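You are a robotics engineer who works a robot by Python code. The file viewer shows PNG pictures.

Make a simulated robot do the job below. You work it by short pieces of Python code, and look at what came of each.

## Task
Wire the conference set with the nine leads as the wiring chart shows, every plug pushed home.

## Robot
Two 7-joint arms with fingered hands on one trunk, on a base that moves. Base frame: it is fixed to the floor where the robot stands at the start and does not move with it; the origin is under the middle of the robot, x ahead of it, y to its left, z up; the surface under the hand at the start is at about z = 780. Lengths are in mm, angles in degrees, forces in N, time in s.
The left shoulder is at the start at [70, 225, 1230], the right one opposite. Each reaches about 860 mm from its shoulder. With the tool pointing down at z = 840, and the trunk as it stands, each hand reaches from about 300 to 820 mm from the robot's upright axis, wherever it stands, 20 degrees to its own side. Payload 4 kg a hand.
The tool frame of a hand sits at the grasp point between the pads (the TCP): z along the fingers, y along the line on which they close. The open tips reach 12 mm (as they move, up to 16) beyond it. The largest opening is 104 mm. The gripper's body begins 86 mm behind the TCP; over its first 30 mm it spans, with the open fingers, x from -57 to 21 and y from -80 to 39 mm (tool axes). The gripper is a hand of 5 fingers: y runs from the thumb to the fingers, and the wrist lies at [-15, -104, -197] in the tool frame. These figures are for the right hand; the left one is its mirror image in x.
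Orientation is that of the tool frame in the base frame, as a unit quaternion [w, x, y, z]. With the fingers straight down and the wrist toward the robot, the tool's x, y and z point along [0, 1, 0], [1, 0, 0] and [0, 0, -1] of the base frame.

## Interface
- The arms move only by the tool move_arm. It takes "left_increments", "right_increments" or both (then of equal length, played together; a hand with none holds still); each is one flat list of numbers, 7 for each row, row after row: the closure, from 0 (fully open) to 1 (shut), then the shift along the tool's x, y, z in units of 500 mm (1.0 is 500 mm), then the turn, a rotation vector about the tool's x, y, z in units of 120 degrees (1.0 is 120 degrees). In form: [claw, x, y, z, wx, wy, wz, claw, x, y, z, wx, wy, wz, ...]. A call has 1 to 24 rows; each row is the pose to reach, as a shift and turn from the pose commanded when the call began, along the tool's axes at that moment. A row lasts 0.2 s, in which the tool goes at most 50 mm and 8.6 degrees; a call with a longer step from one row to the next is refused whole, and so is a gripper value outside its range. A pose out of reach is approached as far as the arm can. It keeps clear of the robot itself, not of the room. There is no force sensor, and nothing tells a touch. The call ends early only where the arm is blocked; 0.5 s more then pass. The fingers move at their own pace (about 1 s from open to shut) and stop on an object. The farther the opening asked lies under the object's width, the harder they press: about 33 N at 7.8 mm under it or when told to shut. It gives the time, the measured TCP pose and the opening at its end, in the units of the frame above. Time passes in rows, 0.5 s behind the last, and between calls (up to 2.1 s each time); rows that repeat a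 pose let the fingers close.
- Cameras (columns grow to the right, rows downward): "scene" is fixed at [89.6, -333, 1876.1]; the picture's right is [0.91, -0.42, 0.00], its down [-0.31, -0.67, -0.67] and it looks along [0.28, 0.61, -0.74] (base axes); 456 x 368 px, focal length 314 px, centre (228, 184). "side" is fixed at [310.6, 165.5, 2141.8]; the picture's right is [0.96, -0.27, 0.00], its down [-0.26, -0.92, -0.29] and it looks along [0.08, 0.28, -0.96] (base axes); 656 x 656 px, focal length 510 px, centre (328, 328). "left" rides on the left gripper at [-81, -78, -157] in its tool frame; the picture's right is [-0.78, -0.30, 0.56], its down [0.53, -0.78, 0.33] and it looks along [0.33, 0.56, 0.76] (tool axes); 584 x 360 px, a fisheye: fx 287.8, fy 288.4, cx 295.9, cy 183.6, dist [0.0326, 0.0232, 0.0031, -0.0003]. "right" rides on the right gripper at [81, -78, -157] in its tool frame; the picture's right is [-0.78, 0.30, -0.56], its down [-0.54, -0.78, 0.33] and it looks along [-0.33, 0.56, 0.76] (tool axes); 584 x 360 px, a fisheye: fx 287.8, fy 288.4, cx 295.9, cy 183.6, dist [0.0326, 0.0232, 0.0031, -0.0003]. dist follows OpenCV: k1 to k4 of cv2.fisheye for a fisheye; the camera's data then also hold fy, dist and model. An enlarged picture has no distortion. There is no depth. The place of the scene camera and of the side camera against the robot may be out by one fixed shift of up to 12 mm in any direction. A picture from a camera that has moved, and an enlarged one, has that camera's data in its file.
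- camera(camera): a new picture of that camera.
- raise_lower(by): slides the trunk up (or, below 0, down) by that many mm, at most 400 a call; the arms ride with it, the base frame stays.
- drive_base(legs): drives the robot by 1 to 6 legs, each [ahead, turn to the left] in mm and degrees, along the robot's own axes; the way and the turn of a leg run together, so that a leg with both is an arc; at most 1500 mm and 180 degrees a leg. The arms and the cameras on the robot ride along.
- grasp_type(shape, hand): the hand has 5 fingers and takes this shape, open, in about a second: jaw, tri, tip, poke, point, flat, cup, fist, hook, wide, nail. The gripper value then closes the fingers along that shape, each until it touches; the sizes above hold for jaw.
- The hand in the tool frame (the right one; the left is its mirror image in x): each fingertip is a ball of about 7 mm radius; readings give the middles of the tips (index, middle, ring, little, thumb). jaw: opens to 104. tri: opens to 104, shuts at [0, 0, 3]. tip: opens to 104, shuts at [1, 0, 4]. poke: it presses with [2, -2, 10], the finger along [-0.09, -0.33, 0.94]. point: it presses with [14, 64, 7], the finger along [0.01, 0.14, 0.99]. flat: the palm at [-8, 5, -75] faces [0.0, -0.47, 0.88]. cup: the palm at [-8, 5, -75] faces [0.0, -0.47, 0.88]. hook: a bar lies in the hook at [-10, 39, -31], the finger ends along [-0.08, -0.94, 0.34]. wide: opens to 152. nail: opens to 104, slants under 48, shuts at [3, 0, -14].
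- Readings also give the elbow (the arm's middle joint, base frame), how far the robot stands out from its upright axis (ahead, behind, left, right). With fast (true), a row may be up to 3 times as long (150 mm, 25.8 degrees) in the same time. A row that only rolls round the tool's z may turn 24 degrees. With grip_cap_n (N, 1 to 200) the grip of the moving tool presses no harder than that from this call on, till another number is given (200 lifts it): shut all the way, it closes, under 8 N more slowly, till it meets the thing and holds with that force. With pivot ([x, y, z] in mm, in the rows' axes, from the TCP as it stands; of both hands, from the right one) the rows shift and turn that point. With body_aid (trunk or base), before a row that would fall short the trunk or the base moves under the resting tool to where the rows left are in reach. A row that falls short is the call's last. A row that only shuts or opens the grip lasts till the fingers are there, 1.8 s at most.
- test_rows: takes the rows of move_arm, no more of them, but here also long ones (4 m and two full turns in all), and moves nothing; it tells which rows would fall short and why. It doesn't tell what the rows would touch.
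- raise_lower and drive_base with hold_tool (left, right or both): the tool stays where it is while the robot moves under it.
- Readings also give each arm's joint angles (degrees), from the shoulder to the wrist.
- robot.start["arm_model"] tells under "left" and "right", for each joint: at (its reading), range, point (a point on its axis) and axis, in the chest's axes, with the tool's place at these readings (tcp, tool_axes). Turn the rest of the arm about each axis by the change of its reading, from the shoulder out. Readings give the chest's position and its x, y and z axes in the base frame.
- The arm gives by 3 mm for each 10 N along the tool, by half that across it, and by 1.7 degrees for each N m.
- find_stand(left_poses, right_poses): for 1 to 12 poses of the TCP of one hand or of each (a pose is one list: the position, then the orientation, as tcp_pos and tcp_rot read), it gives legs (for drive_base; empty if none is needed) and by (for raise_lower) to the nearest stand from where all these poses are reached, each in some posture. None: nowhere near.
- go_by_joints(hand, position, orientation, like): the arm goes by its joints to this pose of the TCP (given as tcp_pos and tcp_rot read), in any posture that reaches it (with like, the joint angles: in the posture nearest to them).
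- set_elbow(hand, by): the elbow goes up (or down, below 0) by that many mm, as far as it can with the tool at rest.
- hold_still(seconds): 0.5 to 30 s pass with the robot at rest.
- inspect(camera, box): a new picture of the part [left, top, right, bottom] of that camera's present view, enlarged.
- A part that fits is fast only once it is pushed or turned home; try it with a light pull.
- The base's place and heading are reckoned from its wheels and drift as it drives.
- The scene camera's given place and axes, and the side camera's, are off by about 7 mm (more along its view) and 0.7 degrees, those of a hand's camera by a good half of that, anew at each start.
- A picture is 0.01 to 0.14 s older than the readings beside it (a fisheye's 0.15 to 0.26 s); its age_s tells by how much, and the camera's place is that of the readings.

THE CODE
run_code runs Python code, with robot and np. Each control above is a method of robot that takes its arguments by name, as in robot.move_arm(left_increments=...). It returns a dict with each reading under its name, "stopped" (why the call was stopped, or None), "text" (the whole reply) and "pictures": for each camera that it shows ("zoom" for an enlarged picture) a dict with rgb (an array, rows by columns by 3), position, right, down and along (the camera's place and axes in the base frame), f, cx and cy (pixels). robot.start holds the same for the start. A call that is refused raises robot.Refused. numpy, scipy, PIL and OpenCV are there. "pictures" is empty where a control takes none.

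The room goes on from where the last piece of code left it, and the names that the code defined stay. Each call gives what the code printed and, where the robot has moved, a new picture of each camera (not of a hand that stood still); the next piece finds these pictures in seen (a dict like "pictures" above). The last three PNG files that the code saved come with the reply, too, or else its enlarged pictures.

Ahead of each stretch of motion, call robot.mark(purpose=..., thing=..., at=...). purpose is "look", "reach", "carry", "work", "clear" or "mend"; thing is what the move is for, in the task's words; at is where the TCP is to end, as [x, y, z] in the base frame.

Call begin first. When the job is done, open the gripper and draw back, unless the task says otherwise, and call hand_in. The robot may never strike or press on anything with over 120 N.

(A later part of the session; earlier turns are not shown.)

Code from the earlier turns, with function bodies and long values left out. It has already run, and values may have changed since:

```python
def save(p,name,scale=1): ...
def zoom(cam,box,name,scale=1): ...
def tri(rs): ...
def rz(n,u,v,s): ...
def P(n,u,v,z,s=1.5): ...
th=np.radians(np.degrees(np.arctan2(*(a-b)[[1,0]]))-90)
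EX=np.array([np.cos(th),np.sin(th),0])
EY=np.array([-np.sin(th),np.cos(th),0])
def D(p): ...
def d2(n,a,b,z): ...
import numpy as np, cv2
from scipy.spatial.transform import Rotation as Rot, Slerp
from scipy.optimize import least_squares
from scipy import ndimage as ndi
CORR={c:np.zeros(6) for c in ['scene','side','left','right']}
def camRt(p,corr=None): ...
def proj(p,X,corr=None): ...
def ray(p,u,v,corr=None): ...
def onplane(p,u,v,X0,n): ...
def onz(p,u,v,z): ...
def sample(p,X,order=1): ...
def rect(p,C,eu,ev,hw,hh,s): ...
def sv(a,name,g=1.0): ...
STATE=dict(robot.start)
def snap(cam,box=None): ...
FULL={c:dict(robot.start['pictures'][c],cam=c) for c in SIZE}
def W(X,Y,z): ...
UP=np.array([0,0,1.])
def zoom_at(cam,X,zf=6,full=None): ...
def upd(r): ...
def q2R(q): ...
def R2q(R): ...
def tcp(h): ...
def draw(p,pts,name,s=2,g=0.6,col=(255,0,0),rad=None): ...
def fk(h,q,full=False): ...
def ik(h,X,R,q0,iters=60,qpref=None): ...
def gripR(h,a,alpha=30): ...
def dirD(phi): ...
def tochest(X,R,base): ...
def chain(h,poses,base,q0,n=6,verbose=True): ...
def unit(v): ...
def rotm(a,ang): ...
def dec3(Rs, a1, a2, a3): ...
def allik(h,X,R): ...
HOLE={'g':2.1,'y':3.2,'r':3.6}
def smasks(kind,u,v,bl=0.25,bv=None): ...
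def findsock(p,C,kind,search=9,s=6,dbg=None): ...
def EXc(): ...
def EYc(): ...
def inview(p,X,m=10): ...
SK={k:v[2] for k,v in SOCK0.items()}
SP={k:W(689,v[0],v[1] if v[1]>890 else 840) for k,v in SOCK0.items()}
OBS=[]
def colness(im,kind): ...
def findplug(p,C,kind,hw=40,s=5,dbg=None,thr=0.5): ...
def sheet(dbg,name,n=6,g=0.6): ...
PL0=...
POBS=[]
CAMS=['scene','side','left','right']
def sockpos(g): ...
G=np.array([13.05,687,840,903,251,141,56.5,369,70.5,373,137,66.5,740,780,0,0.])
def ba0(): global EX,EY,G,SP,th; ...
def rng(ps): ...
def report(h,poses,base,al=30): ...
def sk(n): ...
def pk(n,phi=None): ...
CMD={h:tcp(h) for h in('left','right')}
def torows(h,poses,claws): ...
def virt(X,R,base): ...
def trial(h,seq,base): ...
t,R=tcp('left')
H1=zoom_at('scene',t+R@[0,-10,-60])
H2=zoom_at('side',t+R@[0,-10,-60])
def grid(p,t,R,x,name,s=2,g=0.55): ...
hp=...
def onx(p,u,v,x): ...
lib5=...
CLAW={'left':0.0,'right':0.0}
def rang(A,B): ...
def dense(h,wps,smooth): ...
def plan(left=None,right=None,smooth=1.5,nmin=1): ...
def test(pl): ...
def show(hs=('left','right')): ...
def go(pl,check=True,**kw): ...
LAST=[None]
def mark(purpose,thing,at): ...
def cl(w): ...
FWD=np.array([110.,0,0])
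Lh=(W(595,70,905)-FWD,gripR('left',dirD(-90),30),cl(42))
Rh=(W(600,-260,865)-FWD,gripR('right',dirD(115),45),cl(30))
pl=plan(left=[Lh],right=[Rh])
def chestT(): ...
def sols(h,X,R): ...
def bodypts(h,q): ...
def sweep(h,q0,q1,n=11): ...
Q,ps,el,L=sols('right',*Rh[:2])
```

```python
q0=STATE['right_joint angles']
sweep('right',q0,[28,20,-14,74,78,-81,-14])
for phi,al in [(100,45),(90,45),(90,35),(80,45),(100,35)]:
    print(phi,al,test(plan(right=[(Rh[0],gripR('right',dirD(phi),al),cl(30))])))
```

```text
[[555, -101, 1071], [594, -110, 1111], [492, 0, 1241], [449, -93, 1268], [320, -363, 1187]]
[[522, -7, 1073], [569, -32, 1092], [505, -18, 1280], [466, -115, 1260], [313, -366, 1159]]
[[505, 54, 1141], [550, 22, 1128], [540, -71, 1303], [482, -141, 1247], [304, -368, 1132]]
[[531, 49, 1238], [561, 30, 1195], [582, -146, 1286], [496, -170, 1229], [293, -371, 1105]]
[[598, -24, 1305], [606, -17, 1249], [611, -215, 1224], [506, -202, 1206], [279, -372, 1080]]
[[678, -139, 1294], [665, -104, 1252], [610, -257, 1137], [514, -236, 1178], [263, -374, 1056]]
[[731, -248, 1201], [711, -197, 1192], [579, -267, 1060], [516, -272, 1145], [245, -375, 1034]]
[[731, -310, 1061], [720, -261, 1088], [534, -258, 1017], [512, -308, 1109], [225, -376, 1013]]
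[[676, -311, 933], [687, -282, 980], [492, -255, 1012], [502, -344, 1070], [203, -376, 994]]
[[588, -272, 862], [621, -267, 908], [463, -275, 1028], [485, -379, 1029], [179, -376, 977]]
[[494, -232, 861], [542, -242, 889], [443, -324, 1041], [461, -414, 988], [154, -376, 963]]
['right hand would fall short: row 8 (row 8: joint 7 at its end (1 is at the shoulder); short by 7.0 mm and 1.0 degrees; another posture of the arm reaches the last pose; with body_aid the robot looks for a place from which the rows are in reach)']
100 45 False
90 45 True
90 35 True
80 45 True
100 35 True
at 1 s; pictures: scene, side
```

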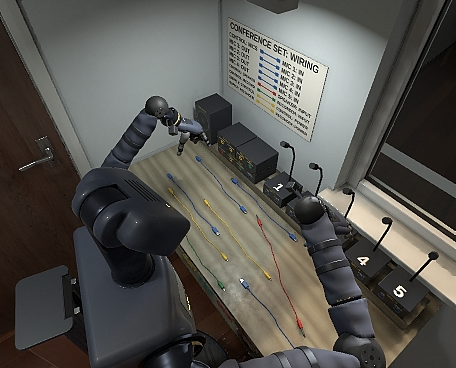

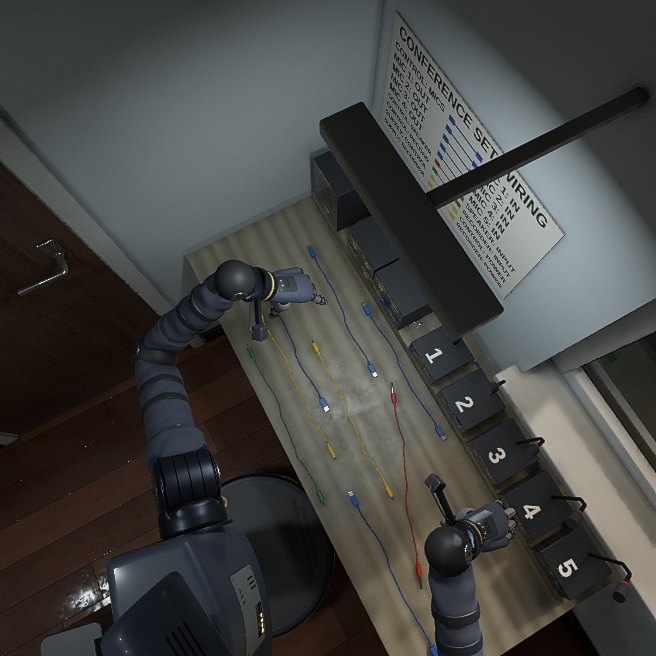

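```python
Rh=(W(610,-290,855)-FWD,gripR('right',dirD(90),45),cl(30))
mark('reach','blue lead plugs',Rh[0])
upd(robot.grasp_type(shape='tip',hand='right'))
mark('reach','right plug of the rearmost blue lead',Lh[0])
pl=plan(left=[Lh],right=[Rh]);go(pl)
print(STATE['left_fingertips'],STATE['right_fingertips'])
```

```text
left tcp [488.6  95.4 905.9] off cmd [0.96, 1.25, 0.9] 0.24 deg w 35.9 q [-5, 33, -5, 129, 32, -69, 49] elb [152 377 951] chest z 1229.3 t 4.5
right tcp [ 500.7 -265.   854. ] off cmd [-1.94, 0.81, -1.0] 0.36 deg w 25.6 q [41, 51, -64, 89, -79, 28, -170] elb [ 114 -507 1070] chest z 1229.3 t 4.5
[[-1.0, 17.6, 1.8], [9.3, -4.1, -48.9], [25.2, -7.3, -56.8], [35.8, -8.0, -63.4], [-1.1, -19.0, 1.6]] [[0.6, 10.2, 0.6], [-8.5, -4.5, -49.4], [-25.2, -6.8, -57.6], [-36.8, -8.0, -64.4], [1.4, -10.8, -0.4]]
at 5 s; pictures: scene, right, left, side
```

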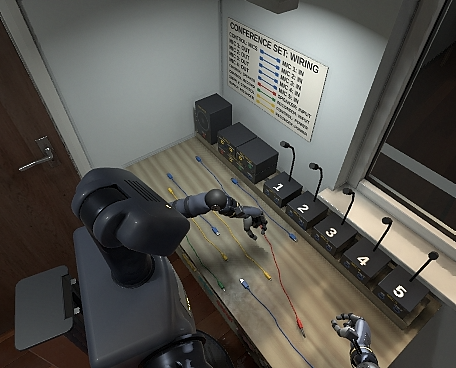

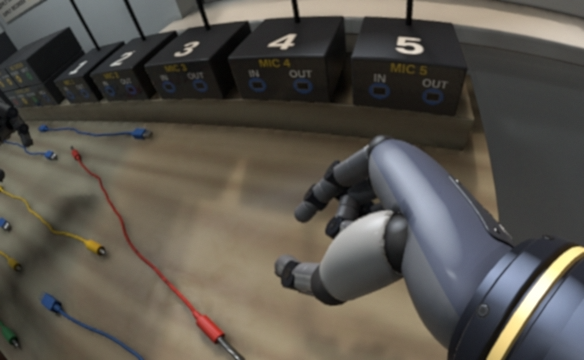

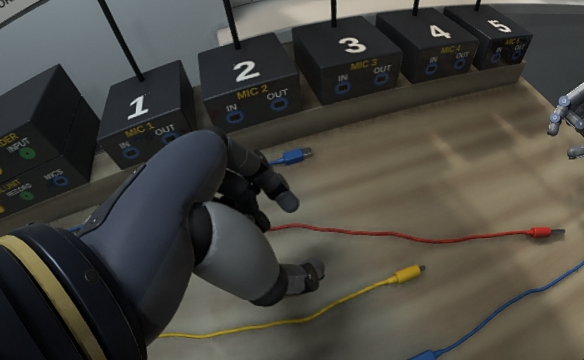

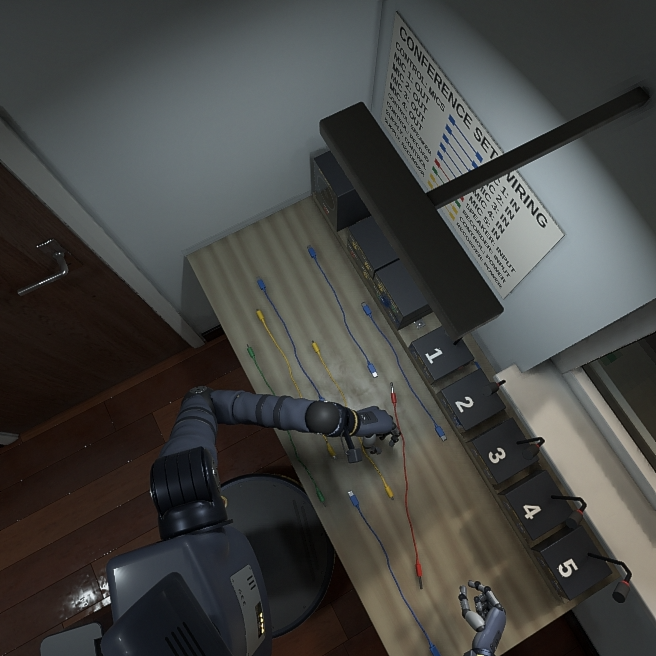

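```python
r=robot.camera(camera='left');print(r['text'],r.keys())
r=upd(robot.hold_still(seconds=0.5));print(r['text']);show()
def refresh(cs=('left','right')):
    for c in cs: FULL[c]=snap(c)
refresh()
t,R=tcp('left');p=zoom_at('left',t);draw(p,[t+R@np.array(x) for x in STATE['left_fingertips']],'a.png',1.3,rad=7)
t,R=tcp('right');p=zoom_at('right',t);draw(p,[t+R@np.array(x) for x in STATE['right_fingertips']],'b.png',1.3,rad=7)
```

```text
taken dict_keys(['stopped', 'text', 'taken', 'pictures'])
clock: 5.1
left_tcp_pos: [455.8, 200.3, 905.8]
left_tcp_rot: [0.203, 0.604, 0.753, -0.163]
left_gripper_width: 41.5
left_shape: tip
left_fingertips: [[0.5, 28.0, 4.1], [9.4, -4.3, -48.3], [24.8, -6.1, -55.1], [37.3, -8.4, -61.6], [0.4, -29.1, 3.0]]
left_joint angles: [-5.0, 32.8, -4.9, 129.1, 32.0, -68.9, 48.9]
left_elbow: [65.9, 403.9, 950.2]
right_tcp_pos: [547.1, -148.5, 853.9]
right_tcp_rot: [-0.299, 0.579, 0.72, 0.239]
right_gripper_width: 28.3
right_shape: tip
right_fingertips: [[0.2, 22.0, 4.0], [-8.7, -3.7, -47.1], [-25.0, -7.5, -55.8], [-36.2, -7.9, -62.0], [-0.2, -23.7, 2.9]]
right_joint angles: [41.0, 51.2, -63.7, 88.7, -78.8, 27.9, -170.1]
right_elbow: [220.3, -472.5, 1070.5]
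trunk travel left (down, up): [-725.0, 215.0]
robot x, y, heading: [-3.8, 0.0, -0.3]
stands out: [605.0, 270.0, 477.0, 547.0]
chest position: [-0.1, -0.3, 1229.2]
chest axes: [[1.0, 0.0, -0.0001], [0.0, 1.0, 0.0], [0.0001, 0.0, 1.0]]
left tcp [488.6  95.4 905.8] off cmd [0.96, 1.25, 0.8] 0.24 deg w 41.5 q [-5, 33, -5, 129, 32, -69, 49] elb [152 379 950] chest z 1229.2 t 5.1
right tcp [ 501.2 -264.9  853.9] off cmd [-1.51, 0.92, -1.1] 0.27 deg w 28.3 q [41, 51, -64, 89, -79, 28, -170] elb [ 111 -509 1070] chest z 1229.2 t 5.1
at 5 s; pictures: scene, right, left, side, a.png, b.png
```

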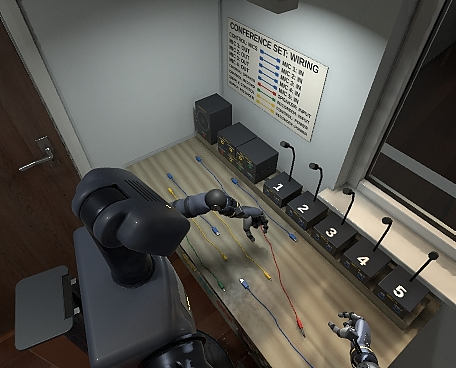

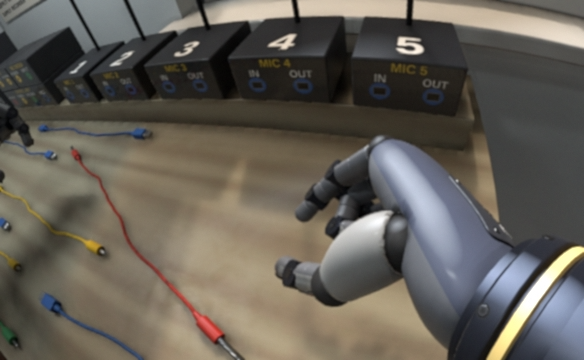

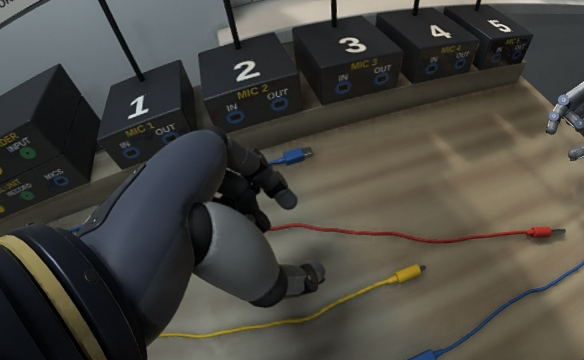

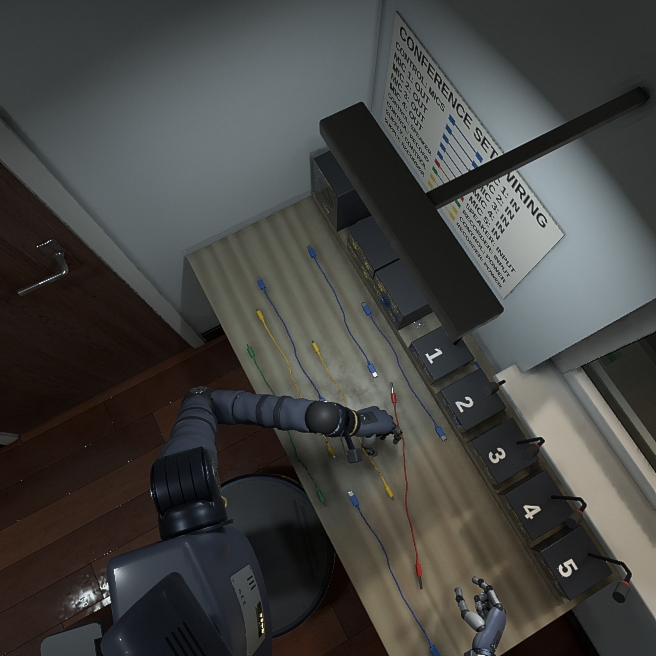

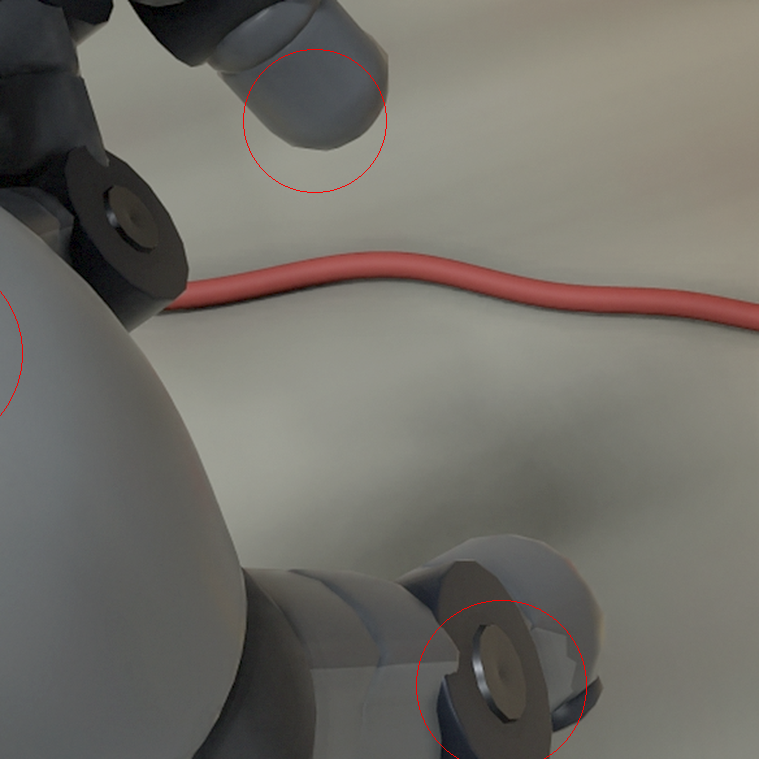

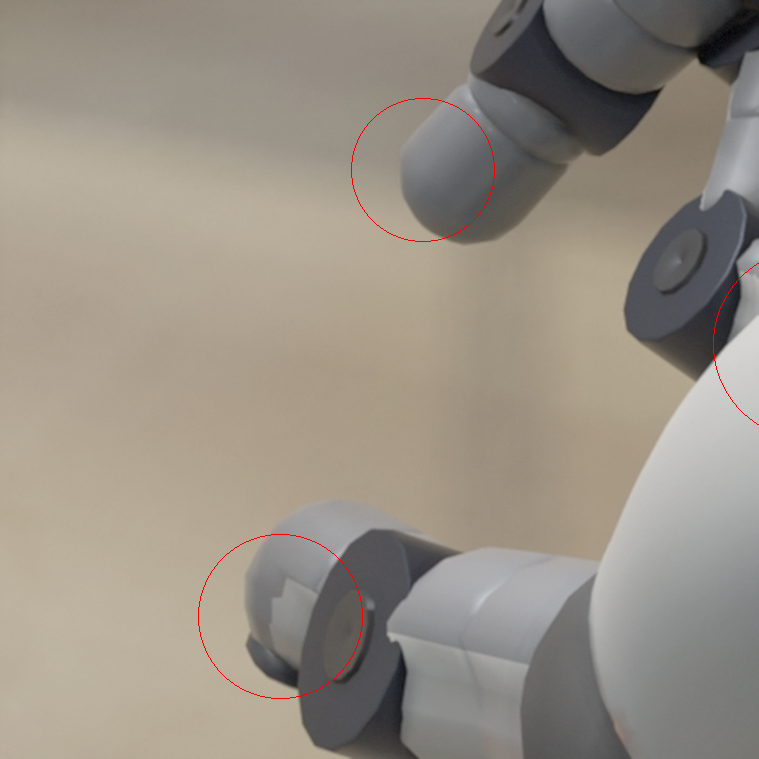

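```python
VIEW=[0];STAND=[0]
for p,_,_ in OBS+POBS: p['view']=(p['cam'],0);p['stand']=0
def looksocks(cam,names=None,search=9,zf=5,minsc=0.7,minex=0.8,dbg=None,add=True,maxd=900,quiet=False):
    FULL[cam]=snap(cam);f=FULL[cam];pics=[];out=[]
    key=(cam,0 if cam in('scene','side') else tuple(np.round(f['position'],1)))
    for k in names or SP:
        C=SP[k]
        if not inview(f,C,6) or (cam in('left','right') and np.linalg.norm(C-f['position'])>maxd): continue
        if (C-camRt(f)[1])@EX/np.linalg.norm(C-camRt(f)[1])<0.12: continue
        ok=lambda p:all(inview(p,C+a*EY+b*UP,3) for a in(-15,15) for b in(-15,15))
        p=next((p for p in pics if ok(p)),None)
        if p is None: p=zoom_at(cam,C,zf if cam in('left','right') else 6);p['view']=key;p['stand']=STAND[0];pics.append(p)
        uv,X,sc,ex=findsock(p,C,SK[k],search=search,dbg=dbg);good=sc>minsc and ex>minex
        if not quiet: print(cam,k,np.round(D(X-C)[1:],1),'%.2f %.2f'%(sc,ex),'' if good else 'rejected')
        if good: out.append((p,k,uv))
    if add: OBS.extend(out)
    return out
dbg=[]
looksocks('left',search=14,dbg=dbg);looksocks('right',search=14,dbg=dbg);looksocks('scene',['spk','m2out','m3in','m3out','m4in','m5out'],dbg=dbg,minsc=0.6);looksocks('side',['m4in'],dbg=dbg,minsc=0.6)
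sheet(dbg,'a.png',12)
```

```text
left m1in [1.8 6. ] 0.90 0.94 
left m1out [2.2 6.2] 0.75 0.79 rejected
left m2in [3.1 6.4] 0.91 0.95 
left m2out [3.6 6.5] 0.90 0.95 
left m3in [4.4 6.6] 0.91 0.95 
left m3out [4.9 6.7] 0.90 0.95 
left m4in [5.5 6.7] 0.89 0.94 
left m4out [6.1 6.8] 0.88 0.95 
left m5in [6.7 6.9] 0.81 0.84 
left m5out [7.1 6.9] 0.80 0.89 
left mics [0.8 5.9] 0.85 0.91 
left record [0.  5.9] 0.78 0.87 
left rinput [0.7 5.5] 0.78 0.87 
right m1in [ 4.6 -0.2] 0.81 0.92 
right m1out [4.3 0. ] 0.80 0.94 
right m2in [4.3 0.2] 0.85 0.95 
right m2out [4.4 0.3] 0.88 0.96 
right m3in [4.5 0.5] 0.92 0.97 
right m3out [4.4 0.6] 0.91 0.98 
right m4in [4.6 0.8] 0.94 0.98 
right m4out [4.7 0.9] 0.93 0.98 
right m5in [4.9 1.1] 0.95 0.98 
right m5out [4.9 1.2] 0.94 0.99 
right mics [ 4.9 -0.5] 0.74 0.90 
right record [ 4.7 -0.5] 0.55 0.84 rejected
right cpower [ 5.2 -0.7] 0.79 0.92 
right rinput [ 4.8 -0.3] 0.64 0.89 rejected
right rpower [ 5.2 -0.5] 0.80 0.93 
right srec [ 5.3 -0.6] 0.80 0.92 
scene spk [0.1 0. ] 0.70 0.86 
scene m2out [-0.   0.1] 0.80 0.91 
scene m3in [0.  0.1] 0.84 0.91 
scene m3out [-0.  0.] 0.81 0.90 
scene m4in [-0.  0.] 0.84 0.90 
scene m5out [-0.  0.] 0.83 0.90 
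side m4in [ 0. -0.] 0.80 0.86
at 5 s; pictures: a.png
```

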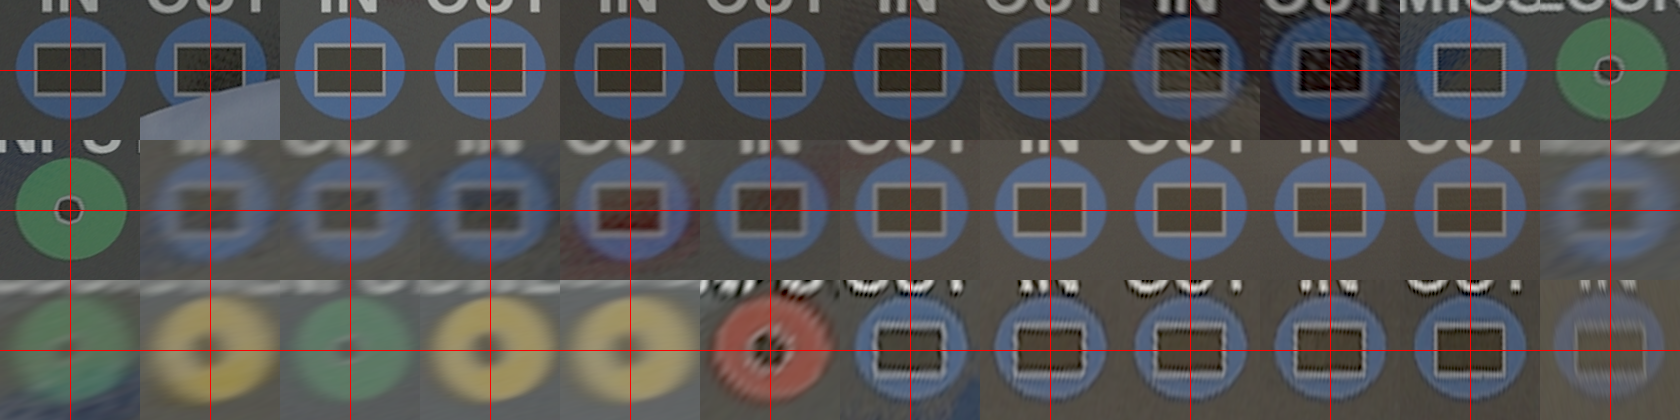

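```python
TOBS=[]
for h,uvs in (('left',[(320,83),(518,618)]),('right',[(468,175),(328,583)])):
    t,R=tcp(h);p=zoom_at(h,t);p['view']=(h,tuple(np.round(p['position'],1)));p['stand']=0
    for uv,i in zip(uvs,(0,4)): TOBS.append((p,t+R@np.array(STATE[h+'_fingertips'][i]),np.array(uv)/1.3))
lib6=r'''
DRIFT={}
def moved(p,d):
    # picture of an earlier stand, put into the present base frame
    Rd=Rot.from_rotvec(np.radians(d[3:])).as_matrix();q=dict(p);c0=np.array([300,100,900.])
    q['position']=Rd@(np.array(p['position'])-c0)+c0+d[:3]
    for k in('right','down','along'): q[k]=Rd@np.array(p[k])
    return q
def ba(verbose=True,sv_=(0.25,0.04)):
    global G,EX,EY,th,SP
    from scipy.sparse import lil_matrix
    names=sorted({k for _,k,_ in POBS});groups={}
    for kind,L in(('s',OBS),('p',POBS),('t',TOBS)):
        for p,k,uv in L: groups.setdefault((p['view'],p['stand']),[]).append((kind,p,k,uv))
    views=[v for v in groups if v[0][0] in('left','right')];st=sorted({v[1] for v in groups}-{STAND[0]})
    o1=40+2*len(names);o2=o1+6*len(st)
    x0=np.r_[G,np.concatenate([CORR[c] for c in CAMS]),np.concatenate([W(*PL0[k],0)[:2] for k in names]),np.concatenate([DRIFT.get(s,np.zeros(6)) for s in st]+[[]]),np.zeros(6*len(views))]
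    def gres(v,x,S):
        cam=v[0][0];i=CAMS.index(cam);co=x[16+6*i:22+6*i];pl=x[40:o1].reshape(-1,2);r=[]
        cv=co+(x[o2+6*views.index(v):][:6] if v in views else 0)
        p0=groups[v][0][1]
        if v[1]!=STAND[0] and (cam in('left','right') or FIXRIDE[0]): p0=moved(p0,x[o1+6*st.index(v[1]):][:6])
        R,t=camRt(p0,cv)
        for kind,p,k,uv in groups[v]:
            if kind=='t': e=proj(p,k,co)-uv;r+=list(e*np.linalg.norm(k-p['position'])/p['f']/0.8);continue
            X=S[k] if kind=='s' else np.r_[pl[names.index(k)],x[13]+6]
            q=(X-t)@R;d=np.array([(uv[0]-p['cx'])/p['f'],(uv[1]-p['cy'])/p['f'],1]);d/=np.linalg.norm(d)
            e=q-d*(q@d);r+=list(e/((0.08+np.linalg.norm(q)/8000) if kind=='s' else 0.8))
        return r
    def res(x):
        S,_,_=sockpos(x[:16]);r=[]
        for v in groups: r+=gres(v,x,S)
        r+=[x[14]/0.3,x[15],(x[13]-780)/5]
        for i,c in enumerate(CAMS): r+=list(x[16+6*i:22+6*i]/([10,10,12,.6,.6,.6] if c in('scene','side') else [4,4,5,.4,.4,.4]))
        r+=list((x[o1:o2].reshape(-1,6)/[10,10,.4,.04,.04,1]).ravel());r+=list((x[o2:].reshape(-1,6)/np.repeat(sv_,3)).ravel())
        return np.array(r)
    f=least_squares(res,x0,loss='soft_l1',f_scale=2,max_nfev=12);x=f.x;G=x[:16]
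    for i,c in enumerate(CAMS): CORR[c]=x[16+6*i:22+6*i];print(c,np.round(CORR[c],2).tolist())
    for i,s in enumerate(st): DRIFT[s]=x[o1+6*i:][:6];print('drift',s,np.round(DRIFT[s],2).tolist())
    SP,EX,EY=sockpos(G);th=np.radians(G[0]);print(np.round(G,2).tolist())
    sd=np.sqrt(np.diag(np.linalg.inv(f.jac.T@f.jac)));print('sd',np.round(sd[:14],2).tolist(),np.round(sd[28:40],2).tolist())
    if verbose:
        for v in groups: print(v[0][0],v[1],len(groups[v]),'rms %.2f'%np.std(gres(v,x,SP)),np.round(x[o2+6*views.index(v):][:6],2).tolist() if v in views else '')
    for k,v in zip(names,x[40:o1].reshape(-1,2)): PL0[k]=tuple(D(np.r_[v,0])[:2])
FIXRIDE=[False]
'''
open('lib6.py','w').write(lib6);exec(lib6)
for c,ks in {'left':['b2R','y1R','rR'],'right':['b2R','y1R','rR','rL','b4L'],'side':['b4R','b3L','y2L']}.items():
    for k in ks:
        C=W(*PL0[k],G[13]+6)
        if not inview(FULL[c],C,8): continue
        p=zoom_at(c,C);p['view']=(c,0 if c=='side' else tuple(np.round(p['position'],1)));p['stand']=0;f=findplug(p,C,k[0])
        if f is not None: print(c,k,D(f[1]-C),f[3]);POBS.append((p,k,f[0]))
import time;t0=time.time();ba();print(time.time()-t0)
```

```text
left b2R [5.7 2.8 0. ] [30.1 22. ]
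left y1R [3.  1.2 0. ] [30.8 12.7]
left rR [ 2.5 -1.3  0. ] [35.8 13.4]
right b2R [0.6 7.8 0. ] [31.2 20.4]
right y1R [0.5 6.8 0. ] [28.9 11.9]
right rR [1.2 4.9 0. ] [27.5 12.2]
right rL [0.  2.3 0. ] [49.6 11.5]
right b4L [0.2 3.9 0. ] [41.4 14.8]
side b4R [-4.4 -7.8  0. ] [23.9 14.1]
side b3L [0.4 0.8 0. ] [30.2 14.6]
side y2L [0.6 1.2 0. ] [30.4 12.4]
scene [6.67, 11.23, 7.36, 0.69, -0.45, -0.62]
side [1.73, 4.95, -10.95, 0.1, -0.16, 0.32]
left [1.1, -0.4, -0.41, -0.4, 0.01, -0.03]
right [-0.33, -1.3, -3.06, -0.14, 0.22, -0.0]
[12.8, 681.68, 850.51, 913.22, 255.22, 141.08, 56.4, 372.7, 70.45, 376.68, 137.02, 66.47, 740.33, 777.63, -0.2, 0.0]
sd [0.1, 1.01, 1.08, 1.04, 1.25, 0.24, 0.11, 1.35, 0.15, 1.33, 0.3, 0.19, 1.83, 1.18] [0.67, 1.03, 1.32, 0.17, 0.09, 0.08, 0.85, 0.74, 1.14, 0.08, 0.11, 0.1]
scene 0 33 rms 0.94 
side 0 34 rms 1.13 
left 0 19 rms 0.78 [-0.21, 0.06, -0.25, 0.21, -0.1, -0.01]
right 0 10 rms 1.05 [-0.2, -0.08, 0.05, 0.08, -0.13, -0.03]
left 0 17 rms 1.69 [0.45, -0.07, 0.61, -0.27, 0.17, 0.01]
right 0 21 rms 1.69 [1.21, 0.34, -0.35, -0.05, 0.15, 0.02]
1.1375267505645752
at 5 s; pictures: 149_zoom.png, 150_zoom.png, 151_zoom.png
```

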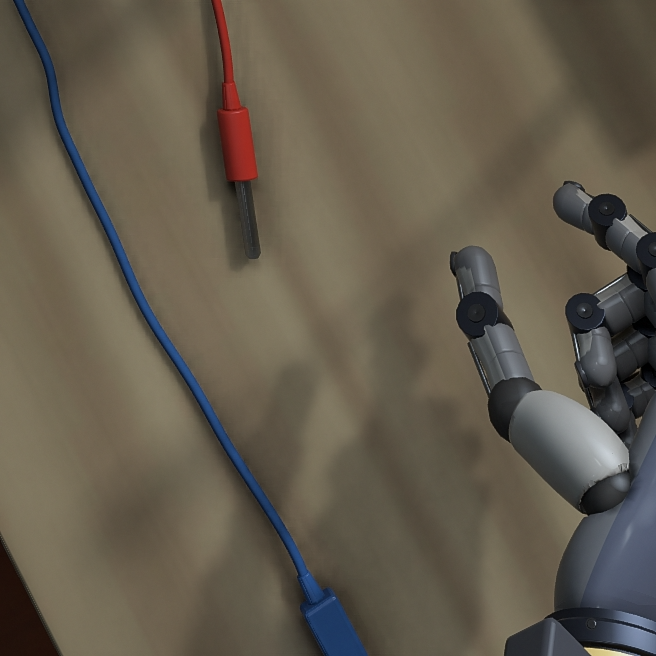

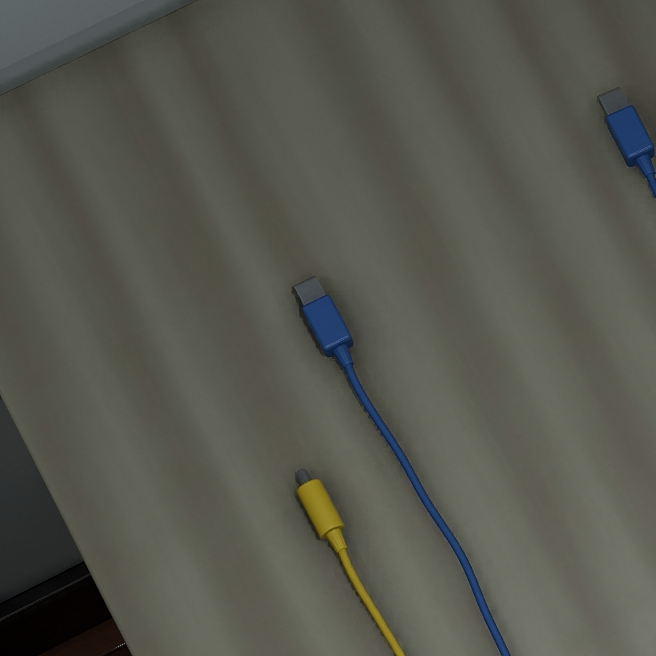

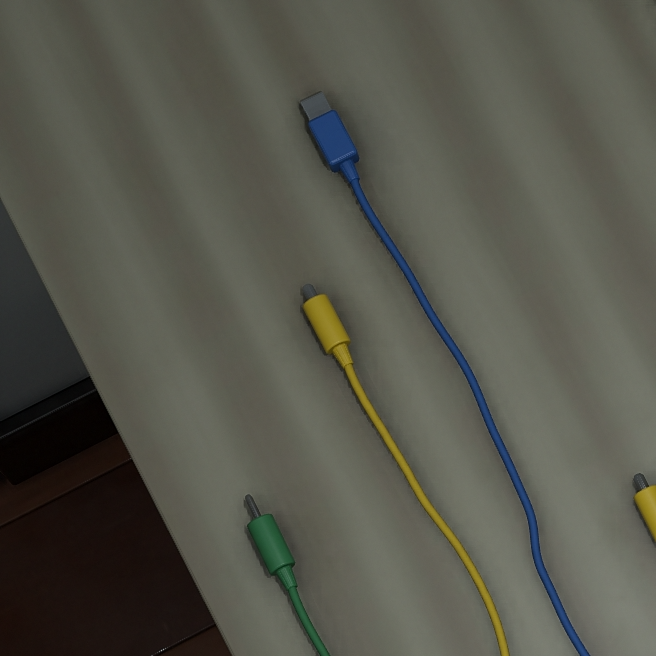

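```python
POBS[:]=[o for o in POBS if not(o[0]['cam']=='right' and o[1] in('rL','b4L') and o[0]['view'][1]!=0) and o[1]!='b4R']
lib6=lib6.replace("f=least_squares(res,x0,loss='soft_l1',f_scale=2,max_nfev=12);x=f.x","f=least_squares(res,x0,method='lm');f=least_squares(res,f.x,loss='soft_l1',f_scale=3,x_scale='jac',max_nfev=30);x=f.x")
exec(lib6);ba()
```

```text
scene [3.96, 7.36, 13.54, 0.61, -0.47, -0.51]
side [-1.94, 2.81, -5.25, 0.04, -0.12, 0.39]
left [1.12, 4.2, -2.19, 0.01, -0.16, 0.02]
right [-5.02, -1.05, -6.19, -0.18, 0.33, 0.03]
[12.74, 677.49, 854.03, 916.51, 257.68, 140.18, 56.09, 374.74, 69.97, 378.75, 136.07, 65.99, 739.71, 782.14, -0.22, -0.0]
sd [0.07, 0.57, 0.57, 0.56, 0.88, 0.15, 0.08, 0.97, 0.11, 0.97, 0.22, 0.16, 1.35, 0.69] [0.51, 0.62, 0.75, 0.1, 0.05, 0.06, 0.47, 0.59, 0.71, 0.07, 0.06, 0.07]
scene 0 33 rms 0.23 
side 0 33 rms 0.24 
left 0 19 rms 0.29 [-0.24, -0.38, -0.23, 0.08, -0.03, -0.04]
right 0 10 rms 0.46 [0.04, -0.03, -0.85, 0.02, -0.01, -0.03]
left 0 17 rms 0.42 [0.44, 0.42, 0.23, -0.08, 0.04, 0.03]
right 0 19 rms 0.51 [-0.0, 0.0, 0.89, -0.02, 0.02, 0.03]
at 5 s; pictures: none, as the robot has not moved
```

```python
mark('reach','right plug of the rearmost blue lead',tcp('left')[0]+FWD)
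r=upd(robot.drive_base(legs=[[110,0]]));print(r['text'])
for h in CMD: CMD[h]=tcp(h)
for c,p in r['pictures'].items(): print(c,p['position'].round(1))
```

```text
clock: 6.7
left_tcp_pos: [566.8, 200.7, 905.6]
left_tcp_rot: [0.202, 0.604, 0.753, -0.163]
left_gripper_width: 41.6
left_shape: tip
left_fingertips: [[0.5, 28.0, 4.1], [9.4, -4.3, -48.3], [24.8, -6.1, -55.1], [37.3, -8.4, -61.6], [0.4, -29.1, 3.0]]
left_joint angles: [-5.0, 32.9, -4.9, 129.1, 32.0, -68.9, 48.8]
left_elbow: [177.9, 402.3, 949.9]
right_tcp_pos: [658.1, -149.1, 853.6]
right_tcp_rot: [-0.299, 0.58, 0.72, 0.238]
right_gripper_width: 28.3
right_shape: tip
right_fingertips: [[0.2, 22.0, 4.0], [-8.7, -3.7, -47.1], [-25.0, -7.5, -55.8], [-36.2, -7.9, -62.0], [-0.2, -23.7, 2.9]]
right_joint angles: [41.0, 51.2, -63.7, 88.8, -78.8, 27.9, -170.1]
right_elbow: [329.8, -470.1, 1069.2]
trunk travel left (down, up): [-725.0, 215.0]
robot x, y, heading: [113.9, -1.5, 0.1]
stands out: [606.0, 270.0, 477.0, 548.0]
chest position: [111.5, -0.3, 1229.4]
chest axes: [[1.0, -0.0002, -0.0013], [0.0002, 1.0, 0.0], [0.0013, 0.0, 1.0]]
at 7 s; pictures: scene, right, left, side
```

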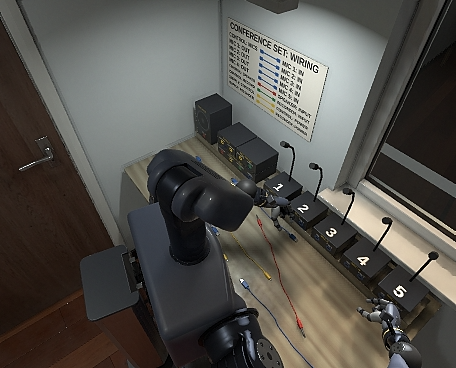

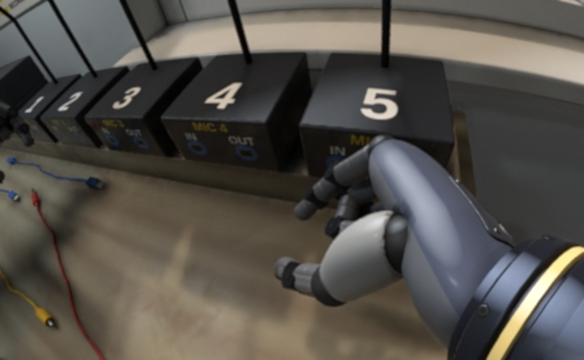

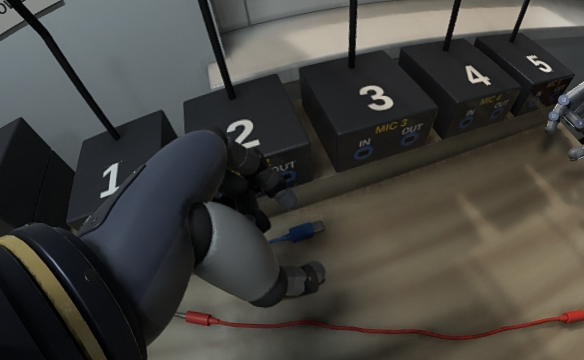

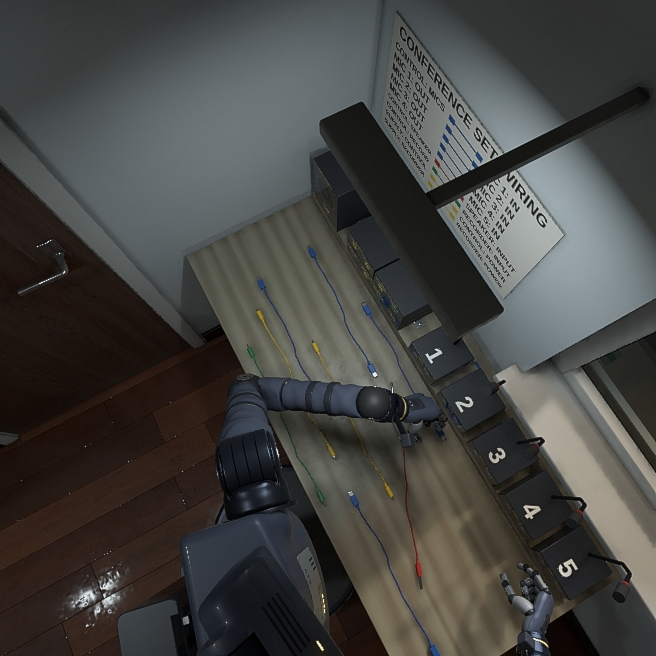

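```python
STAND[0]=1
dbg=[]
looksocks('left',dbg=dbg);looksocks('right',dbg=dbg,maxd=600)
sheet(dbg,'a.png',12)
ba()
```

```text
left m1in [-6.4  2.6] 0.14 0.43 rejected
left m1out [4.6 1.6] 0.07 0.94 rejected
left m2in [-6.9  4.5] 0.17 0.63 rejected
left m2out [-0.4 -1.5] 0.52 0.43 rejected
left m3in [-0.2 -1.6] 0.90 0.94 
left m3out [ 0.1 -1.5] 0.89 0.94 
left m4in [ 0.5 -1.6] 0.88 0.93 
left m4out [ 0.9 -1.6] 0.86 0.92 
left m5in [ 1.3 -1.8] 0.70 0.61 rejected
left m5out [ 1.5 -1.8] 0.78 0.88 
left mics [-12.3  -5.9] 0.14 0.37 rejected
right m1out [-6.2 -1.8] 0.70 0.88 
right m2in [-5.4 -1.9] 0.78 0.90 
right m2out [-4.9 -1.9] 0.77 0.91 
right m3in [-4.1 -2.1] 0.88 0.96 
right m3out [-3.5 -2.2] 0.87 0.96 
right m4in [-2.7 -2.2] 0.90 0.95 
right m4out [-2.2 -2.3] 0.90 0.96 
right m5in [-1.7 -2.6] 0.17 0.38 rejected
right m5out [-13.4   3.1] 0.20 0.88 rejected
scene [5.95, 8.79, 14.8, 0.59, -0.51, -0.49]
side [0.01, 3.82, -3.55, 0.04, -0.16, 0.39]
left [0.92, 4.34, -1.89, 0.0, -0.11, -0.02]
right [-5.32, -1.35, -6.54, -0.2, 0.34, -0.02]
drift 0 [1.05, -0.86, -1.75, 0.05, 0.09, -0.0]
[12.75, 678.35, 851.37, 913.96, 256.83, 140.23, 56.1, 373.96, 70.01, 377.89, 136.16, 66.04, 739.14, 779.75, -0.11, 0.0]
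sd [0.08, 0.61, 0.59, 0.59, 1.06, 0.15, 0.07, 1.13, 0.11, 1.13, 0.22, 0.16, 1.49, 0.73] [0.49, 0.59, 0.69, 0.1, 0.05, 0.06, 0.46, 0.56, 0.67, 0.07, 0.06, 0.07]
scene 0 33 rms 0.23 
side 0 33 rms 0.24 
left 0 19 rms 0.26 [-0.23, -0.26, -0.14, 0.06, -0.03, -0.04]
right 0 10 rms 0.45 [0.0, -0.02, -0.5, 0.01, -0.0, -0.03]
left 0 17 rms 0.42 [0.31, 0.5, 0.19, -0.08, 0.03, 0.02]
right 0 19 rms 0.48 [0.17, 0.13, 1.3, -0.03, 0.05, 0.04]
left 1 5 rms 0.23 [0.08, -0.13, -0.04, 0.02, 0.01, 0.01]
right 1 7 rms 0.25 [-0.18, -0.16, -0.23, 0.02, -0.04, -0.0]
at 7 s; pictures: a.png
```

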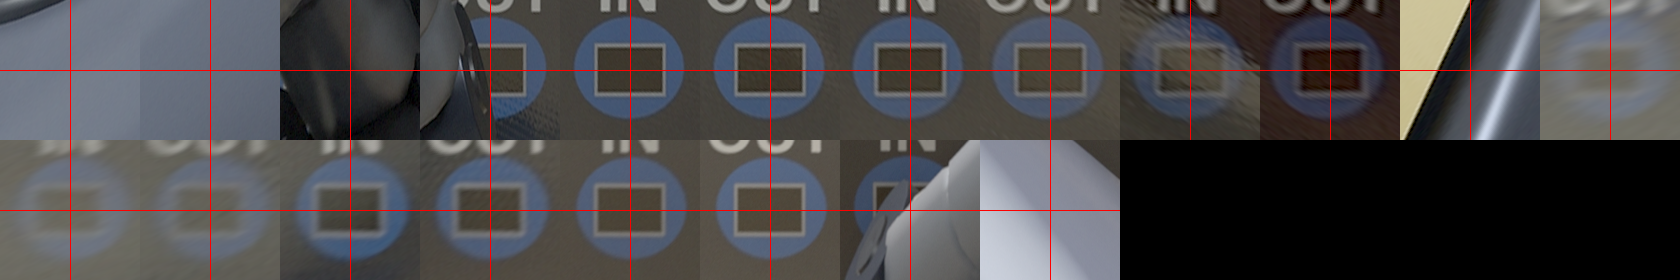

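```python
lib6=lib6.replace("f=least_squares(res,f.x,loss='soft_l1',f_scale=3,x_scale='jac',max_nfev=30);","")
exec(lib6);ba(sv_=(0.4,0.05))
lib7=r'''
from scipy.spatial import ConvexHull
# plug frame: origin at the shoulder, x toward the tip, y left, z up
DIM={'b':dict(L=26,w=14.4,h=11.0,pl=12,pw=12,ph=7.8,ch=1.6),'y':dict(L=26,d=12,pl=9.5,pd=5.5,ch=1.3),'g':dict(L=26,d=12,pl=14,pd=3.5,ch=1.0),'r':dict(L=26,d=12,pl=30,pd=6.35,ch=1.6)}
AN=np.linspace(0,2*np.pi,32,endpoint=False)
def ringv(x,r): return np.c_[np.full(32,x),r*np.cos(AN),r*np.sin(AN)]
def rbox(x0,x1,w,h,r):
    d=np.array([[a,b,c] for a in(0,.5,1) for b in(0,.5,1) for c in(0,.5,1) if max(a,b,c)==1]);d=unit(d)*r
    return np.array([[(x1-r if sx>0 else x0+r)+sx*e[0],sy*(w/2-r+e[1]),sz*(h/2-r+e[2])] for sx in(-1,1) for sy in(-1,1) for sz in(-1,1) for e in d])
def parts(kind,dm=None):
    m=dm or DIM[kind];L=m['L']
    boot=np.vstack([ringv(-L,m.get('b0',3.4)),ringv(-L-9,m.get('b1',2.3))])
    if kind=='b':
        body=rbox(-L,0,m['w'],m['h'],1.1);c=m['ch']
        pin=np.array([[x,sy*(m['pw']/2-e),sz*(m['ph']/2-e)] for x,e in((0,0),(m['pl']-c,0),(m['pl'],c*m.get('cr',1))) for sy in(-1,1) for sz in(-1,1)])
    else:
        r=m['d']/2;body=np.vstack([ringv(0,r-.6),ringv(-.6,r),ringv(-L+.6,r),ringv(-L,r-.6)]);c=m['ch']
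        pin=np.vstack([ringv(0,m['pd']/2),ringv(m['pl']-c,m['pd']/2),ringv(m['pl'],m['pd']/2-c*m.get('cr',1))])
    return {'body':body,'pin':pin,'boot':boot}
def segdist(uv,a,b):
    ab=b-a;s=np.clip(((uv-a)@ab)/(ab@ab+1e-9),0,1);return np.linalg.norm(uv-a-s[:,None]*ab,axis=1),s
def capsules(h):
    t,R=tcp(h);s=1 if h=='right' else -1;ft=np.array(STATE[h+'_fingertips']);i,tb=ft[0],ft[4];M=np.array([s,1,1.])
    idip=i+M*[1,7,-11];ipip=np.array([s*5,max(i[1]+12,28),-32]);imcp=M*[10,30,-76];tip_=tb+M*[0,-5,-17];tm=np.array([s*4,min(tb[1]-12,-27),-50]);tb0=M*[9,-28,-95]
    C=[(i,idip,7.6),(idip,ipip,9.5),(ipip,imcp,10),(tb,tip_,7.6),(tip_,tm,11),(tm,tb0,17),(M*[-10,9,-24],M*[-10,34,-28],10),(M*[-10,9,-24],ft[1],10),(M*[-26,5,-30],M*[-26,30,-34],10),(M*[-26,5,-30],ft[2],10),(M*[-42,0,-38],M*[-42,22,-42],10),
       (M*[5,20,-82],M*[-5,-104,-197],22),(M*[-30,15,-85],M*[-25,-104,-197],28),(M*[86,-84,-170],M*[86,-84,-171],28)]
    return [(t+R@a,t+R@b,r,h,k==13) for k,(a,b,r) in enumerate(C)]
def samples(p,kind,T,caps=(),face=True,step=0.7,dm=None):
    t,R=T;P=parts(kind,dm);Rc,tc=camRt(p);z=(t-tc)@Rc[:,2];pxmm=p['f']/z;H={};out=[]
    for k,V in P.items():
        uv=proj(p,t+V@R.T);hh=ConvexHull(uv);H[k]=(hh,uv)
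    ins=lambda k,uv,m:(uv@H[k][0].equations[:,:2].T+H[k][0].equations[:,2]).max(1)<m*pxmm
    cl_=R.T@(tc-t);L=(dm or DIM[kind])['L']
    for k,V in P.items():
        hh,uv=H[k];vs=hh.vertices;Q=V[np.r_[vs,vs[0]]];U=uv[np.r_[vs,vs[0]]];s=np.r_[0,np.cumsum(np.linalg.norm(np.diff(U,axis=0),axis=1))]
        ss=np.arange(0.3*pxmm,s[-1],step*pxmm);j=np.clip(np.searchsorted(s,ss)-1,0,len(vs)-1);f=((ss-s[j])/(s[j+1]-s[j]+1e-12))[:,None]
        X=Q[j]*(1-f)+Q[j+1]*f;u=U[j]*(1-f)+U[j+1]*f;e=unit(U[j+1]-U[j]);n=np.c_[e[:,1],-e[:,0]];ok=np.ones(len(u),bool);ty=np.zeros(len(u),int)
        if k=='body':
            ok&=~ins('boot',u,.6)
            if cl_[0]>0: ok&=~ins('pin',u,.5)
        elif k=='boot': ok&=~ins('body',u,.8)&(X[:,0]>-L-8.3)&(X[:,0]<-L-.5)
        else:
            ty[:]=1
            if cl_[0]<=0: ok&=~ins('body',u,.6)
            else: ty[ins('body',u,-.6)]=2;ok&=(ty==2)|~ins('body',u,.6)
        Xw=t+X@R.T
        if face and k=='pin': ok&=Xw@EX<G[1]-0.8
        for a,b,r,h,iscam in caps:
            if iscam and h==p['cam']: continue
            za,zb=(a-tc)@Rc[:,2],(b-tc)@Rc[:,2]
            if min(za,zb)<45: continue
            d,sg=segdist(u,proj(p,a),proj(p,b));zz=za+(zb-za)*sg;dist=np.linalg.norm(a+(b-a)*sg[:,None]-tc,axis=1)
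            ob=np.linalg.norm(a-tc)/za
            ok&=~((d<r*p['f']/zz*(1+ob)/2)&(dist<np.linalg.norm(Xw-tc,axis=1)+3))
        hI,wI=p['rgb'].shape[:2];ok&=(u[:,0]>8)&(u[:,0]<wI-8)&(u[:,1]>8)&(u[:,1]<hI-8)
        out.append((X[ok],u[ok],n[ok],ty[ok]))
    return [np.concatenate(a) for a in zip(*out)]+[pxmm]
def edges(p,kind,u,n,ty,rg,pxmm):
    if 'cn' not in p or p['cnk']!=kind:
        im=cv2.GaussianBlur(np.asarray(p['rgb'],np.float32),(0,0),0.8);p['cn']=colness(im,kind).astype(np.float32);p['cnk']=kind;p['lg']=np.log(im+12).astype(np.float32)
    s=np.arange(-rg*pxmm-2,rg*pxmm+2.01,0.25);tn=np.c_[-n[:,1],n[:,0]];pc=0;pl=0
    for o in(-.25*pxmm,0,.25*pxmm):
        q=(u[:,None]+n[:,None]*s[None,:,None]+tn[:,None]*o-0.5).astype(np.float32)
        pc=pc+cv2.remap(p['cn'],q[...,0],q[...,1],cv2.INTER_LINEAR,borderMode=cv2.BORDER_REPLICATE)/3;pl=pl+cv2.remap(p['lg'],q[...,0],q[...,1],cv2.INTER_LINEAR,borderMode=cv2.BORDER_REPLICATE)/3
    gc=ndi.gaussian_filter1d(pc,3,axis=1,order=1)*4;gl=np.linalg.norm(ndi.gaussian_filter1d(pl,3,axis=1,order=1)*4,axis=2)
    g=np.where(ty[:,None]==0,-gc,np.where(ty[:,None]==2,gc,gl*0.6));g=g*np.exp(-0.5*(s/(rg*pxmm))**2)[None];g[:,:6]=0;g[:,-6:]=0
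    j=g.argmax(1);m=g.max(1);ok=(m>0.025)&(j>6)&(j<len(s)-7)
    return s[j],ok,m
def pert(T,x): return T[0]+T[1]@x[:3],T[1]@Rot.from_rotvec(np.radians(x[3:6])).as_matrix()
def fitplug(ps,kind,T0,sig=(5,5,5,8,8,8),caps=(),rgs=(3,2,1.2,.7,.5),pinw=0.6,face=True,name=None,extra=None,dm=None,free=()):
    x=np.zeros(6+len(free));sig=np.array(sig,float);dm=dict(dm or DIM[kind])
    if kind!='b': sig[3]=0.01
    for it,rg in enumerate(rgs):
        T=pert(T0,x);data=[]
        for p in ps:
            X,u,n,ty,pm=samples(p,kind,T,caps,face,dm=dm)
            if len(X)<3: continue
            d,ok,m=edges(p,kind,u,n,ty,rg,pm)
            if rg>1.5: ok&=ty!=1
            w=np.where(ty==1,pinw,1.0)/(0.12+0.5/pm)
            data.append((p,X[ok],(u+n*d[:,None])[ok],n[ok],w[ok]/pm,pm))
        def res(x):
            t,R=pert(T0,x);r=[]
            for p,X,u,n,w,pm in data:
                e=((proj(p,t+X@R.T)-u)*n).sum(1)*w;c=max(1,rg*2);r.append(np.sign(e)*np.sqrt(c*c*np.log1p((e/c)**2))*0.5)
            r.append(x[:6]/sig)
            if extra: r.append(extra(t,R))
            return np.concatenate(r)
        f=least_squares(res,x,method='lm');x=f.x
    T=pert(T0,x);sd=np.sqrt(np.diag(np.linalg.inv(f.jac.T@f.jac)))
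    info=[(p['cam'],len(X),round(float(np.median(np.abs(((proj(p,T[0]+X@T[1].T)-u)*n).sum(1)))/pm),2)) for p,X,u,n,w,pm in data if len(X)]
    if name: overlay(ps,kind,T,name,data,dm=dm)
    return T,sd,info
def overlay(ps,kind,T,name,data=(),sock=None,hw=34,out=560,dm=None,g=0.6):
    ims=[];t,R=T;dm=dm or DIM[kind]
    for p in ps:
        c=t+R@[(dm['pl']-30)/2,0,0];Rc,tc=camRt(p);pm=p['f']/((c-tc)@Rc[:,2]);u0=proj(p,c)-(hw+dm['pl']/4)*pm;k=out/(2*(hw+dm['pl']/4)*pm)
        M=np.array([[k,0,(0.5-u0[0])*k-0.5],[0,k,(0.5-u0[1])*k-0.5]]);im=cv2.warpAffine(np.asarray(p['rgb']),M,(out,out),flags=cv2.INTER_CUBIC);im=(255*(im/255.)**g).astype(np.uint8)
        F=lambda uv:np.round(((uv-u0)*k-0.5)*16).astype(np.int32)
        for kk,V in parts(kind,dm).items():
            uv=proj(p,t+V@R.T);cv2.polylines(im,[F(uv[ConvexHull(uv).vertices])],True,(255,0,255),1,cv2.LINE_AA,4)
        for d in data:
            if d[0] is p:
                for q in F(d[2]): cv2.circle(im,tuple(q.tolist()),16,(0,255,255),-1,cv2.LINE_AA,4)
        if sock is not None:
            o=[(a*6.5,b*4.4) for a,b in((-1,-1),(1,-1),(1,1),(-1,1))] if kind=='b' else [(HOLE[kind]*np.cos(a),HOLE[kind]*np.sin(a)) for a in AN]
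            cv2.polylines(im,[F(proj(p,np.array([sock+EY*a+UP*b for a,b in o])))],True,(0,255,0),1,cv2.LINE_AA,4)
        ims.append(im)
    sheet(ims,name,3,1.0)
def plugT(X,Y,phi,kind,z=None):
    a=dirD(phi);zz=G[13]+(5.5 if kind=='b' else 6) if z is None else z
    return W(X,Y,zz)+a*13,np.array([a,np.cross(UP,a),UP]).T
def angs(R): return np.degrees([np.arctan2(R[:,0]@EY,R[:,0]@EX),np.arcsin(R[2,0]),np.arcsin(R[2,1])])
def ptxt(T): return 'shoulder %s yaw/pitch/roll %s'%(np.round(D(T[0]),2).tolist(),np.round(angs(T[1]),1).tolist())
'''
open('lib7.py','w').write(lib7);exec(lib7)
refresh()
T0=plugT(*PL0['b2R'],-90,'b');ps=[zoom_at(c,T0[0]) for c in('left','right','scene')]
T,sd,info=fitplug(ps,'b',T0,name='a.png',face=False);print(ptxt(T),sd,info)
```

```text
scene [5.77, 8.19, 13.67, 0.6, -0.51, -0.45]
side [0.06, 3.57, -5.12, 0.06, -0.17, 0.43]
left [0.57, 4.07, -2.25, -0.04, -0.09, 0.02]
right [-5.31, -1.26, -6.59, -0.22, 0.33, 0.02]
drift 0 [1.02, -0.66, -1.09, 0.04, 0.07, -0.01]
[12.71, 678.34, 851.9, 914.57, 257.56, 140.33, 56.14, 374.8, 70.09, 378.7, 136.3, 66.1, 740.37, 780.32, -0.03, 0.0]
sd [0.09, 0.66, 0.71, 0.7, 1.15, 0.17, 0.08, 1.23, 0.12, 1.24, 0.24, 0.16, 1.63, 0.82] [0.5, 0.59, 0.84, 0.1, 0.06, 0.07, 0.49, 0.55, 0.76, 0.08, 0.06, 0.07]
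scene 0 33 rms 0.23 
side 0 33 rms 0.23 
left 0 19 rms 0.25 [-0.38, -0.34, -0.15, 0.04, -0.03, -0.03]
right 0 10 rms 0.39 [-0.02, -0.0, -0.64, 0.0, 0.01, -0.04]
left 0 17 rms 0.37 [0.56, 0.74, 0.38, -0.08, 0.02, 0.02]
right 0 19 rms 0.46 [0.3, 0.33, 1.27, -0.04, 0.04, 0.04]
left 1 5 rms 0.22 [0.09, -0.3, -0.22, 0.03, 0.02, 0.0]
right 1 7 rms 0.33 [-0.3, -0.42, -0.59, 0.03, -0.04, -0.0]
shoulder [647.55, 46.74, 783.17] yaw/pitch/roll [-90.4, 0.2, -2.4] [0.1 0.1 0.1 1.2 0.4 0.3] [('left', 176, 0.11), ('right', 150, 0.1), ('scene', 166, 0.15)]
at 7 s; pictures: a.png
```

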